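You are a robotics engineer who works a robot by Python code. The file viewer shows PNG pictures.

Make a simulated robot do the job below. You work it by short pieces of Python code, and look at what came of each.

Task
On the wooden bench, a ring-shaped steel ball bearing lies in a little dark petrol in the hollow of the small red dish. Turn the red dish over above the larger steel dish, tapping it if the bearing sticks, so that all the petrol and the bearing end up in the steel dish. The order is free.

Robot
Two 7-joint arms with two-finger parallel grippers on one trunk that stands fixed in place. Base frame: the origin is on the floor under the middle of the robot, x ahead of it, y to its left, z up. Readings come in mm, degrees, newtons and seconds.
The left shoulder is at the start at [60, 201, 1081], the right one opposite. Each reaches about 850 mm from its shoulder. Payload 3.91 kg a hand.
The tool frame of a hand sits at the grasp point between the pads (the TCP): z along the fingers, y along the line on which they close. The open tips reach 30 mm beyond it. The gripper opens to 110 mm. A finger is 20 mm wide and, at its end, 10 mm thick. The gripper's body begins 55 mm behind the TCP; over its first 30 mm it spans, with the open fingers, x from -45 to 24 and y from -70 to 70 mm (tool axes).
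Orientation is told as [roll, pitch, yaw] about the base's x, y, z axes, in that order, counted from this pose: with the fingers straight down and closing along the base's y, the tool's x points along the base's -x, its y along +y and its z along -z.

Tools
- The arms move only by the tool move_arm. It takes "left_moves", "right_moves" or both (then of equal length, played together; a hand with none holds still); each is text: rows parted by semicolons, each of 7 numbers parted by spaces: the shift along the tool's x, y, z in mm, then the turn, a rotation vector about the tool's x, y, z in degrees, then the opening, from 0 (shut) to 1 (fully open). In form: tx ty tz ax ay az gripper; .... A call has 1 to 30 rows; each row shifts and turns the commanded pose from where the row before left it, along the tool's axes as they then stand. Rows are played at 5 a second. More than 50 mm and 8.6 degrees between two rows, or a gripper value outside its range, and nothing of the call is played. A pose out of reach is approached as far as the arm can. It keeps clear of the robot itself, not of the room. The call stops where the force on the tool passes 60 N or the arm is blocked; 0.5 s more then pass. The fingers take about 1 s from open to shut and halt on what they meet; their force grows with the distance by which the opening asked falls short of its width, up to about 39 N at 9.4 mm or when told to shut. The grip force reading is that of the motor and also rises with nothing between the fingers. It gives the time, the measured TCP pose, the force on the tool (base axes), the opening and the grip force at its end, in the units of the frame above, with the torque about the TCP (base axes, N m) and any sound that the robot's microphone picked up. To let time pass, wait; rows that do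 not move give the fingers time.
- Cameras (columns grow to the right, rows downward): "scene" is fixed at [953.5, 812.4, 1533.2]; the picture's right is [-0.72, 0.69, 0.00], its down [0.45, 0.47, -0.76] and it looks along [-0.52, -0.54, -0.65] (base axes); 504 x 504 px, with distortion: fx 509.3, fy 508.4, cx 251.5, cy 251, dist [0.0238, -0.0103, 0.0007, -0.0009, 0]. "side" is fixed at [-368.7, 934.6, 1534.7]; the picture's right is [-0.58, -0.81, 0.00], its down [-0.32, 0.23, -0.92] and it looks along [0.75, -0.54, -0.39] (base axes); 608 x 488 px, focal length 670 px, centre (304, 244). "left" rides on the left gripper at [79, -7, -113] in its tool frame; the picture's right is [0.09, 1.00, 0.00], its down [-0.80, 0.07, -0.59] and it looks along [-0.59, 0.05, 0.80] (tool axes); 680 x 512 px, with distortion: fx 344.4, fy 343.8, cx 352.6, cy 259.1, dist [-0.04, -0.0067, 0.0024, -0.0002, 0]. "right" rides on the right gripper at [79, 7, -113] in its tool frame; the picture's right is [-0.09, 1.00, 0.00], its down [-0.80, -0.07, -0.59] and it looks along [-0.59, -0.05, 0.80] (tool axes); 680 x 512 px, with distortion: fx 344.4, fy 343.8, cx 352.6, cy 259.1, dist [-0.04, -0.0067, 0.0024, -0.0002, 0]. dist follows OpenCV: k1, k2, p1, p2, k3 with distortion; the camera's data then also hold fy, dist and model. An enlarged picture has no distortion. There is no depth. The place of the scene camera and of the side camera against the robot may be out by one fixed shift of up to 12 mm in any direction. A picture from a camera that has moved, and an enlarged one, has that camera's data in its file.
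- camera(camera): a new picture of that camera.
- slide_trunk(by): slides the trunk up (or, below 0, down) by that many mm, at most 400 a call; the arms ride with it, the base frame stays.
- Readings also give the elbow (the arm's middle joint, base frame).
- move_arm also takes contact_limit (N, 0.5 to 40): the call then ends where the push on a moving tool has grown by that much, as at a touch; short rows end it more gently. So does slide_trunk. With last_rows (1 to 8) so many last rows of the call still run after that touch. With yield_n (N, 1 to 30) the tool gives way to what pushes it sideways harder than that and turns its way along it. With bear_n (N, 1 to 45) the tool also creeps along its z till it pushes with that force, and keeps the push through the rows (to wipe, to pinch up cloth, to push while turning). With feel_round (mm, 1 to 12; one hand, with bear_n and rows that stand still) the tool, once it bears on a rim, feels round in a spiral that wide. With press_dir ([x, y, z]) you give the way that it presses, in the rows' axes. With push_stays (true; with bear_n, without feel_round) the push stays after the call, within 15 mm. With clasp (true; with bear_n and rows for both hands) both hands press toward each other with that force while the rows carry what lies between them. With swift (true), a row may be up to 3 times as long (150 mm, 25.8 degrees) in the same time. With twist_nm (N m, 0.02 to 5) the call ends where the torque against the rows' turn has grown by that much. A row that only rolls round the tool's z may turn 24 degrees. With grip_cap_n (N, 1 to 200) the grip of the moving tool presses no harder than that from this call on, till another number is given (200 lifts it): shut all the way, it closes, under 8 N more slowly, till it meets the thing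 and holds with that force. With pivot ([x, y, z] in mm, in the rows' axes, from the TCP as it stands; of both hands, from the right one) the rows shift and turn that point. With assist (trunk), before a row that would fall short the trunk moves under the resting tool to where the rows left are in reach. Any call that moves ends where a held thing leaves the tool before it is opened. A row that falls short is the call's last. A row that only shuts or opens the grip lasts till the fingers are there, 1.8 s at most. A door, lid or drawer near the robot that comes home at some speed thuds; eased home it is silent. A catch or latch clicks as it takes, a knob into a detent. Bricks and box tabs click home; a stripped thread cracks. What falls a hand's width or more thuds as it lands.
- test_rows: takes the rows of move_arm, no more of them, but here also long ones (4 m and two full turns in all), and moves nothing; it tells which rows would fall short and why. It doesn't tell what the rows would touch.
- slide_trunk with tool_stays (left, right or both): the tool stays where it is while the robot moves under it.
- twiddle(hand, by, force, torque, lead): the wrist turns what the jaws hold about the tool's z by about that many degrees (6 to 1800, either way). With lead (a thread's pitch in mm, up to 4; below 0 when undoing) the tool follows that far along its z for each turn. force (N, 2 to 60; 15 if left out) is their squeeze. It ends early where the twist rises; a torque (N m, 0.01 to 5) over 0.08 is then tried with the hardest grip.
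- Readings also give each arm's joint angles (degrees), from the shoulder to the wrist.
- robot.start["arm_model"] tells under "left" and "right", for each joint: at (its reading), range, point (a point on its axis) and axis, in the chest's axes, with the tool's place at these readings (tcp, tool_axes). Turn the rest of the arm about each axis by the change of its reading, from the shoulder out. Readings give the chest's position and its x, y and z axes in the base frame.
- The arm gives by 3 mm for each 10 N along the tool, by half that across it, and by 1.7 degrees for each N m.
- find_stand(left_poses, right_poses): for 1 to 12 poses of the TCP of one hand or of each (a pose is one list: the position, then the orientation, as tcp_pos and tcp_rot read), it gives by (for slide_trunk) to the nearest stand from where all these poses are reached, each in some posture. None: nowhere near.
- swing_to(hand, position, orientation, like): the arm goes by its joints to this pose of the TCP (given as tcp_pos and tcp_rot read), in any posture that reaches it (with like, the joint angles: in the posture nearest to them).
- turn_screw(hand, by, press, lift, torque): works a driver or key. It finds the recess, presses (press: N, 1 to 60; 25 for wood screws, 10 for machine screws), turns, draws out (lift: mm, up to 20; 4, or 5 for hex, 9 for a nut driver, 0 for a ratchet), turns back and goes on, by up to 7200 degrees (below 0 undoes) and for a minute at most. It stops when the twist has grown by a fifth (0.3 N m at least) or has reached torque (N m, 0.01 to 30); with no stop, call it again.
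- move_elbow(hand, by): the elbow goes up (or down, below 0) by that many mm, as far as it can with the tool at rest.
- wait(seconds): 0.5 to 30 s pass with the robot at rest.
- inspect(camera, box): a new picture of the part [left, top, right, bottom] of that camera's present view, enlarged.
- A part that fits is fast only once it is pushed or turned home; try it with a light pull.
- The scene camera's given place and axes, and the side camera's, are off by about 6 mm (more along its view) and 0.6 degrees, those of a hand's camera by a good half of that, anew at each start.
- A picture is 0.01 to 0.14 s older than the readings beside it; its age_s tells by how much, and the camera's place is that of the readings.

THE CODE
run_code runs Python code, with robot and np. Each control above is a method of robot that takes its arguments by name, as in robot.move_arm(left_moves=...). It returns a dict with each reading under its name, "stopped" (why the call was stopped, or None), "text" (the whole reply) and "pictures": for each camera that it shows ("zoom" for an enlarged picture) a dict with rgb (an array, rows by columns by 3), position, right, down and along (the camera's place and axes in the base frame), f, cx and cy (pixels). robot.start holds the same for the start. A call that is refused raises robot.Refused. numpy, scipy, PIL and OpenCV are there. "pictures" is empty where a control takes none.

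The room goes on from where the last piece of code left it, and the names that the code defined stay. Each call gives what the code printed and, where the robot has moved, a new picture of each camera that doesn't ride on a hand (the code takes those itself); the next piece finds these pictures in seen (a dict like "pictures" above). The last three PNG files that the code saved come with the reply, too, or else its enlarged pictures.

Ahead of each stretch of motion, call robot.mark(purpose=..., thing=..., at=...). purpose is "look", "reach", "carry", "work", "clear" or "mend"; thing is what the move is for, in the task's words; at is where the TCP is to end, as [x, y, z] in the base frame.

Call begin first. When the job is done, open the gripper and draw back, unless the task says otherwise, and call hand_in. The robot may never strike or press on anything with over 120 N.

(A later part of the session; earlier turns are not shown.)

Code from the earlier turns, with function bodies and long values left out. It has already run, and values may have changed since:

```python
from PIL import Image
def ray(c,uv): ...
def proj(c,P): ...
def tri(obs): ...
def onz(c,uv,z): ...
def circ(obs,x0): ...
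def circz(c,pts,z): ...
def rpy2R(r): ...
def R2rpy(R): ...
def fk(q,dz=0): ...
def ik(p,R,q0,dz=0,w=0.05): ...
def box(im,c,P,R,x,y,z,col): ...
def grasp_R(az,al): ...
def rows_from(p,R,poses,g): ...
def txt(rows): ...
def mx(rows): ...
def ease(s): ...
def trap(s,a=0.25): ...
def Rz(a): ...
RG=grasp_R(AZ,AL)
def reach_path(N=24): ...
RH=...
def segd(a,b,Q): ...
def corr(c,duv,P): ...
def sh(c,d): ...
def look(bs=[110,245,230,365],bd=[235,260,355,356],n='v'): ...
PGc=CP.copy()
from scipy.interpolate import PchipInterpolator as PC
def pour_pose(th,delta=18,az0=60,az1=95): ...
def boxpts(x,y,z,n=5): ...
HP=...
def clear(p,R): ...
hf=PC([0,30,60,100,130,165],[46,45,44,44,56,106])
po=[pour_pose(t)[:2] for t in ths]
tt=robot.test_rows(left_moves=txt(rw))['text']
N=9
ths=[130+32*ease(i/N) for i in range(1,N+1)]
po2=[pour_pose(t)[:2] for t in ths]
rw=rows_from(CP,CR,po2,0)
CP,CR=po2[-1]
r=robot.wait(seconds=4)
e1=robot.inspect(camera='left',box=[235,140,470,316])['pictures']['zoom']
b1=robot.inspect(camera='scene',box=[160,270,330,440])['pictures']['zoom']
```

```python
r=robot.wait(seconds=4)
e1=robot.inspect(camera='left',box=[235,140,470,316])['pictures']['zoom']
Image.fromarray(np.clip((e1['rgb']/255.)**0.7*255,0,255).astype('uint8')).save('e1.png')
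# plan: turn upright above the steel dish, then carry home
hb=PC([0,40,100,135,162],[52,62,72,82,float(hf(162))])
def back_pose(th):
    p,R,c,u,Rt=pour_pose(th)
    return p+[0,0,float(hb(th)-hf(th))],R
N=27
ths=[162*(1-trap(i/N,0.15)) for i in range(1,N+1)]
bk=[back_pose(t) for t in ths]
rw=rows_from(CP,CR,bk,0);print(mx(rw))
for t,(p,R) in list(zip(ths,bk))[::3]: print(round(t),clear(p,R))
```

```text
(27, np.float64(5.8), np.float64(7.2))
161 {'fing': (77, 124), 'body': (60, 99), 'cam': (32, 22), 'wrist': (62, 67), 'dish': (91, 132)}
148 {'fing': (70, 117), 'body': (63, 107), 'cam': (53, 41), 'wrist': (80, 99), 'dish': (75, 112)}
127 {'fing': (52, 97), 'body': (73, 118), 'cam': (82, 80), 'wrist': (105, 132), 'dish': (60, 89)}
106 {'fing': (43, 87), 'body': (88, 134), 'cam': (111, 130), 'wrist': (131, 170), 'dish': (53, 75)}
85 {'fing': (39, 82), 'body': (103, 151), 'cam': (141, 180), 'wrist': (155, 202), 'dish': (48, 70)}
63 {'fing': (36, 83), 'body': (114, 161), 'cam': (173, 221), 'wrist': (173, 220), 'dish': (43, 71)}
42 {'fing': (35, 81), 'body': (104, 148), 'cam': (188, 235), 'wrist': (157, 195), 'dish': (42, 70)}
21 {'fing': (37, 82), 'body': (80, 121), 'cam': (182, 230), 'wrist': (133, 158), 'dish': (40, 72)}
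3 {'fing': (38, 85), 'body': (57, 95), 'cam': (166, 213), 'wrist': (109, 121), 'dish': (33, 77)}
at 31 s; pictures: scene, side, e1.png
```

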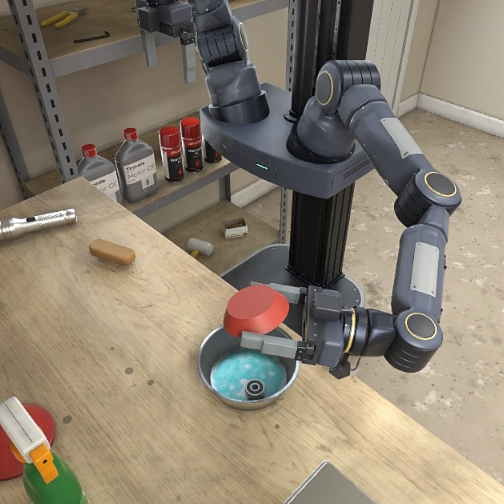

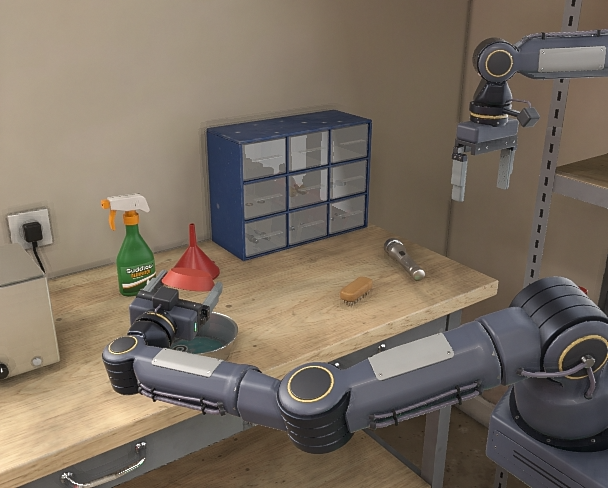

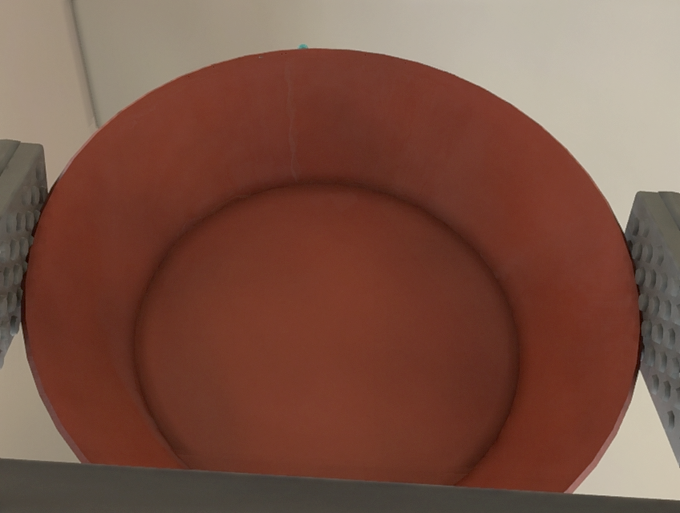

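```python
N=30;bk=[]
pA=back_pose(0)[0];pB=PGc+[0,4,45]
for i in range(1,N+1):
    th=162*(1-trap(min(i/27,1),0.15));p,R=back_pose(th)
    s=ease(np.clip((i-16)/14,0,1));sz=ease(np.clip((i-23)/7,0,1))
    d=pB-pA;p=p+[d[0]*s,d[1]*s,d[2]*sz];R=Rz(-15*s)@R
    bk.append((p,R))
rw=rows_from(CP,CR,bk,0);print(mx(rw))
cs=[clear(p,R) for p,R in bk];print({k:(min(c[k][0] for c in cs),min(c[k][1] for c in cs)) for k in HP})
q=np.array(r['left_joint angles'])
for p,R in bk[2::3]:
    q,e=ik(p,R,q);J=fk(q)[2];print(p.round(),q.round(),round(segd(J[3],J[5],RH)))
tt=robot.test_rows(left_moves=txt(rw))['text'];print(tt)
if 'every row is in reach' in tt and min(c[k][0] for c in cs for k in HP)>20 and mx(rw)[2]<8.6:
    robot.mark(purpose='carry',thing='small red dish, back to its place',at=PGc.round().tolist())
    r=robot.move_arm(left_moves=txt(rw));print(r['text']);CP,CR=bk[-1];print(CP,R2rpy(CR))
    h6,b1,b2=look([110,245,310,445],[135,240,355,416])
```

```text
(30, np.float64(18.1), np.float64(7.7))
{'fing': (33, 53), 'body': (60, 57), 'cam': (32, 22), 'wrist': (62, 67), 'dish': (23, 45)}
[606. 487. 992.] [  63.   83.   89.   33.  -12.   83. -102.] 468
[609. 483. 984.] [  59.   76.   81.   31.  -22.   85. -104.] 451
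[612. 475. 982.] [  56.   68.   74.   36.  -33.   83. -104.] 436
[615. 460. 981.] [  52.   61.   66.   46.  -44.   76. -102.] 423
[615. 443. 979.] [ 48.  55.  58.  58. -58.  70. -96.] 389
[614. 423. 976.] [ 41.  50.  50.  70. -76.  66. -85.] 331
[614. 379. 969.] [ 33.  49.  43.  84. -98.  67. -71.] 250
[615. 327. 958.] [  23.   54.   35.   93. -121.   76.  -58.] 179
[618. 282. 937.] [  18.   59.   31.   96. -130.   82.  -53.] 158
[620. 263. 924.] [  16.   62.   31.   95. -132.   82.  -52.] 153
every row is in reach
time_s: 37.1
left_tcp_pos: [621.5, 262.8, 924.7]
left_tcp_rot: [-0.6, 65.1, -135.4]
left_wrist_force: [0.1, 0.4, 0.4]
left_wrist_torque: [0.02, -0.03, 0.0]
left_gripper_width: 94.1
left_grasp_force: 23.1
left_joint angles: [13.0, 60.2, 26.3, 95.4, -129.1, 80.2, -49.8]
left_elbow: [345.5, 322.6, 1213.6]
right_tcp_pos: [377.2, 2.1, 1171.7]
right_tcp_rot: [-0.1, 0.1, 0.0]
right_wrist_force: [-0.2, 0.6, -1.2]
right_wrist_torque: [-0.02, 0.02, -0.01]
right_gripper_width: 110.1
right_grasp_force: 0.1
right_joint angles: [-35.9, 23.7, 9.8, 85.2, -17.9, 86.4, 48.9]
right_elbow: [168.4, -233.0, 1400.3]
left joints allow a turn about the tool's z of: [130.0, -250.0]
trunk travel left (down, up): [-525.0, 65.0]
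chest position: [3.3, -0.3, 1080.3]
chest axes: [[1.0, 0.0, -0.0022], [0.0, 1.0, -0.0004], [0.0022, 0.0004, 1.0]]
[619.9892358  263.38507274 923.63927393] [   0.   65. -135.]
at 37 s; pictures: scene, side, vh.png, v1.png, v2.png
```

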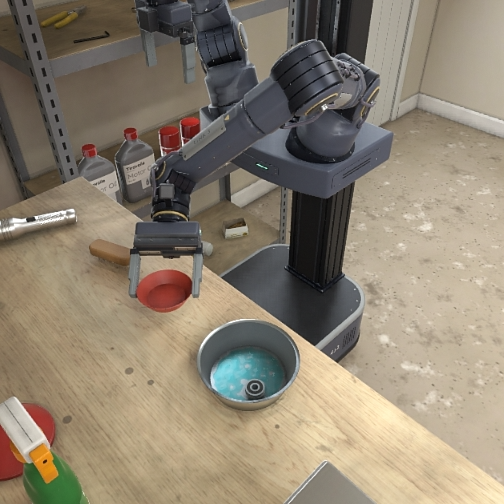

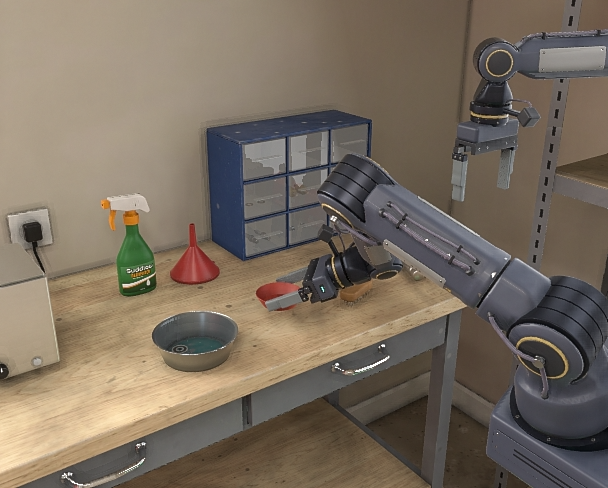

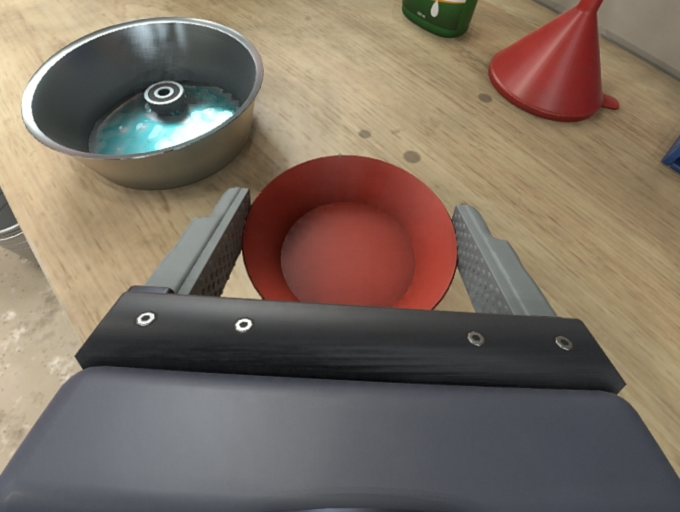

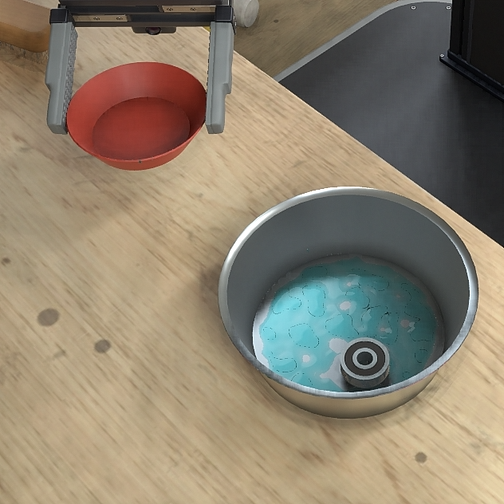

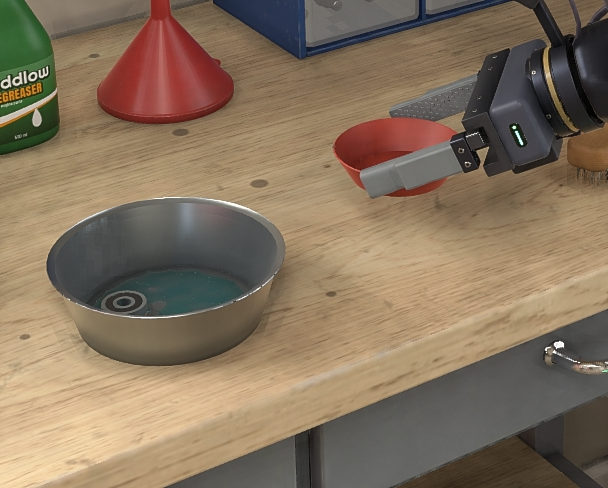

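```python
dn=[(PGc+[0,y,z],RG) for y,z in [(3,40),(2,32),(1,24),(0,16),(0,10),(0,6),(0,3),(0,1),(0,-0.5),(0,-1.5)]]
rw=rows_from(CP,CR,dn,0)
robot.mark(purpose='carry',thing='small red dish, back to its place',at=PGc.round().tolist())
r=robot.move_arm(left_moves=txt(rw),contact_limit=3);print(r['text'])
h7,b1,b2=look()
```

```text
time_s: 39.7
left_tcp_pos: [620.0, 258.9, 879.8]
left_tcp_rot: [-0.4, 65.0, -135.4]
left_wrist_force: [0.2, 0.0, 2.2]
left_wrist_torque: [-0.06, -0.05, 0.02]
left_gripper_width: 94.1
left_grasp_force: 23.2
left_joint angles: [13.3, 66.6, 24.3, 93.1, -132.9, 80.8, -45.9]
left_elbow: [360.9, 315.5, 1184.1]
right_tcp_pos: [377.1, 2.1, 1171.8]
right_tcp_rot: [-0.1, 0.1, 0.0]
right_wrist_force: [1.1, -0.7, 0.3]
right_wrist_torque: [0.0, 0.0, -0.01]
right_gripper_width: 110.1
right_grasp_force: 0.0
right_joint angles: [-35.8, 23.7, 9.8, 85.5, -17.9, 86.1, 48.9]
right_elbow: [169.2, -231.8, 1399.3]
left joints allow a turn about the tool's z of: [140.0, -240.0]
trunk travel left (down, up): [-525.0, 65.0]
chest position: [2.2, 0.9, 1081.8]
chest axes: [[1.0, 0.0, -0.0021], [0.0, 1.0, -0.0004], [0.0021, 0.0004, 1.0]]
at 40 s; pictures: scene, side, vh.png, v1.png, v2.png
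```

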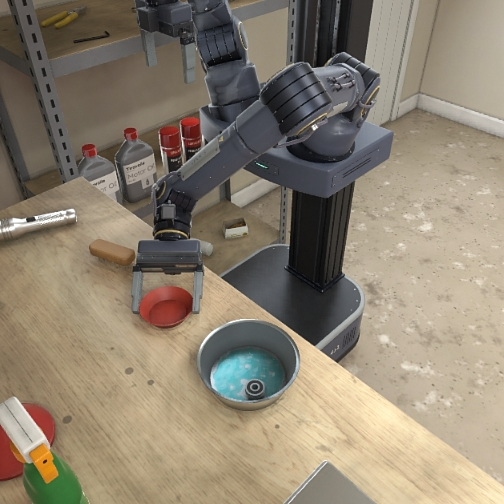

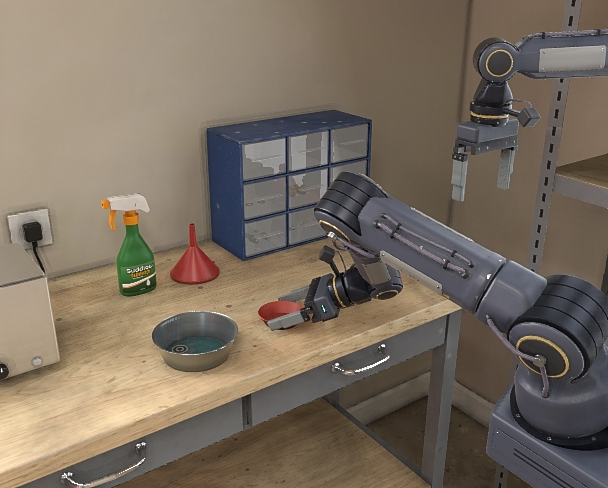

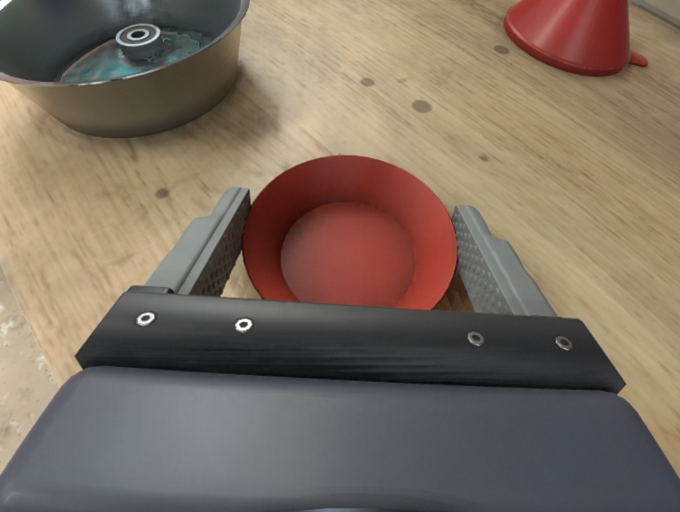

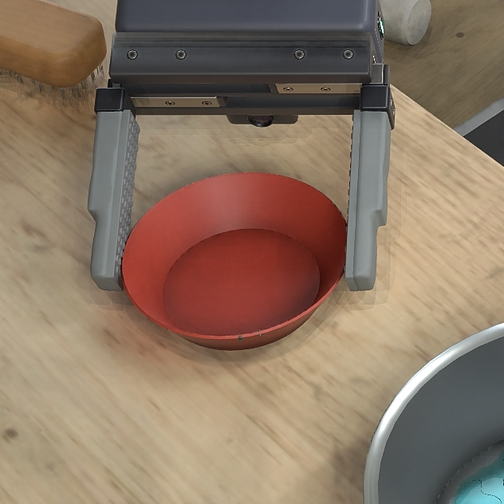

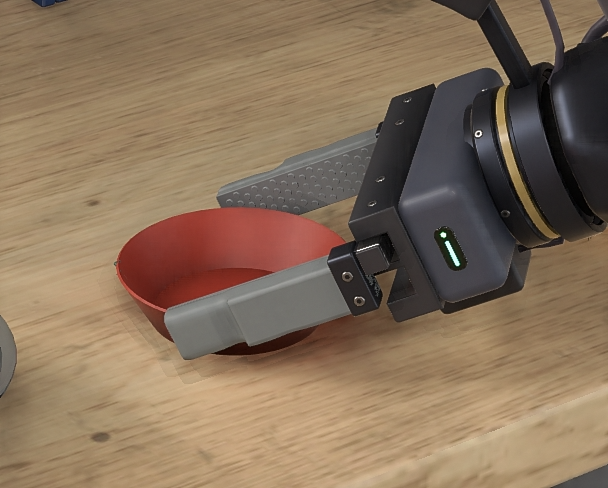

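```python
CP,CR=dn[-1]
pe=CP+[-38,-18,115]
B=[CP,CP+[-20,-20,25],CP+[-36,-24,70],pe];N=9
up=[(CP,RG),(CP+[0,0,0.5],RG),(CP+[0,0,1.5],RG)]
for i in range(1,N+1):
    s=ease(i/N);up.append(((1-s)**3*B[0]+3*s*(1-s)**2*B[1]+3*s*s*(1-s)*B[2]+s**3*B[3]+[0,0,1.5],RG))
rw=rows_from(CP,CR,up,1);print(mx(rw))
robot.mark(purpose='clear',thing='small red dish',at=pe.round().tolist())
r=robot.move_arm(left_moves=txt(rw));print(r['text'])
h8,b1,b2=look([120,255,330,465],[125,245,335,413])
```

```text
(12, np.float64(21.2), np.float64(0.0))
time_s: 43.5
left_tcp_pos: [581.6, 242.1, 994.1]
left_tcp_rot: [-0.4, 64.9, -135.4]
left_wrist_force: [0.3, 0.5, 0.5]
left_wrist_torque: [-0.01, 0.0, 0.02]
left_gripper_width: 110.0
left_grasp_force: 0.1
left_joint angles: [11.0, 50.1, 31.8, 104.3, -121.3, 85.0, -52.1]
left_elbow: [315.6, 323.2, 1267.0]
right_tcp_pos: [377.1, 2.1, 1171.7]
right_tcp_rot: [-0.1, 0.1, 0.0]
right_wrist_force: [0.7, -0.1, -0.3]
right_wrist_torque: [0.01, 0.01, 0.0]
right_gripper_width: 110.1
right_grasp_force: 0.0
right_joint angles: [-35.8, 23.7, 9.8, 85.2, -17.9, 86.3, 48.9]
right_elbow: [171.4, -231.6, 1395.3]
left joints allow a turn about the tool's z of: [130.0, -260.0]
trunk travel left (down, up): [-525.0, 65.0]
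chest position: [1.7, 0.1, 1079.5]
chest axes: [[1.0, 0.0, -0.002], [0.0, 1.0, -0.0004], [0.002, 0.0004, 1.0]]
at 44 s; pictures: scene, side, vh.png, v1.png, v2.png
```

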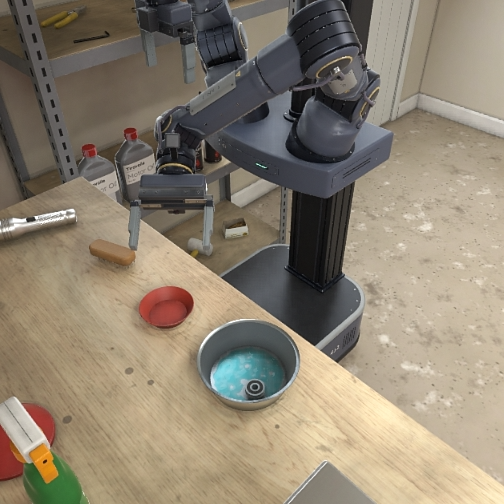

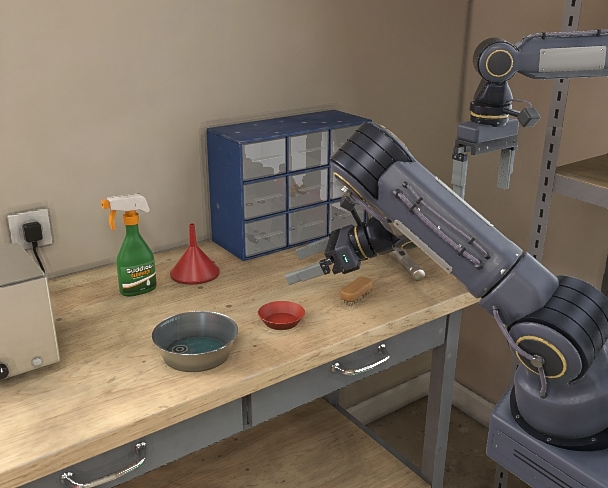

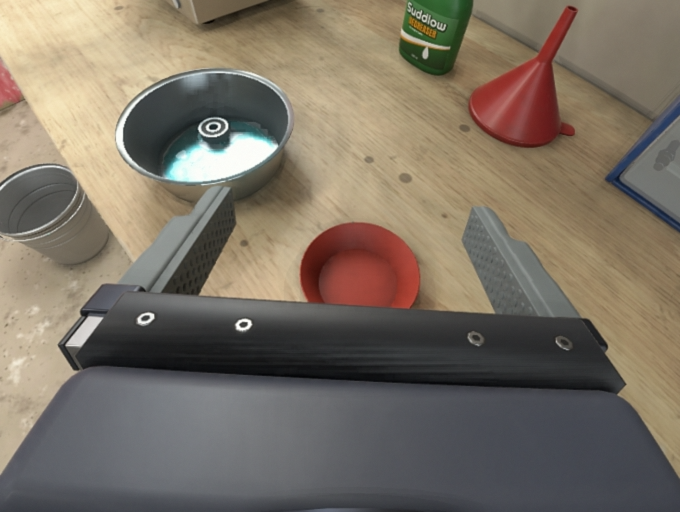

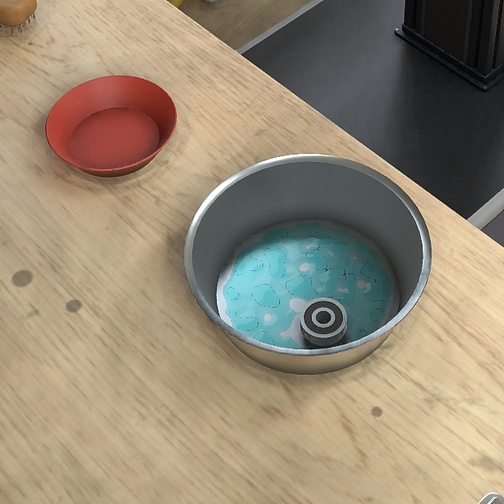

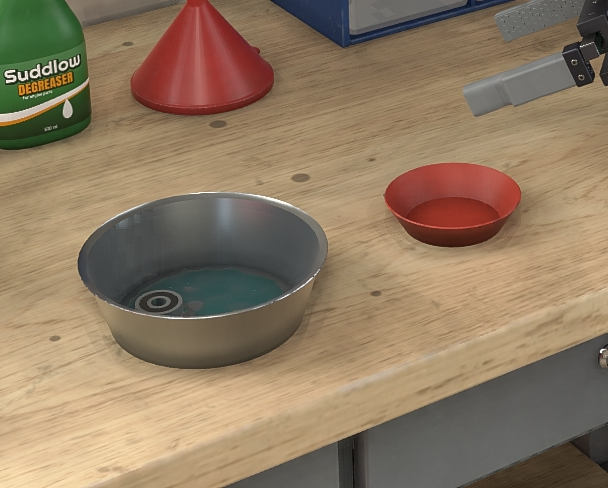

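Request:
hand_in()

```text
Handed in.
```

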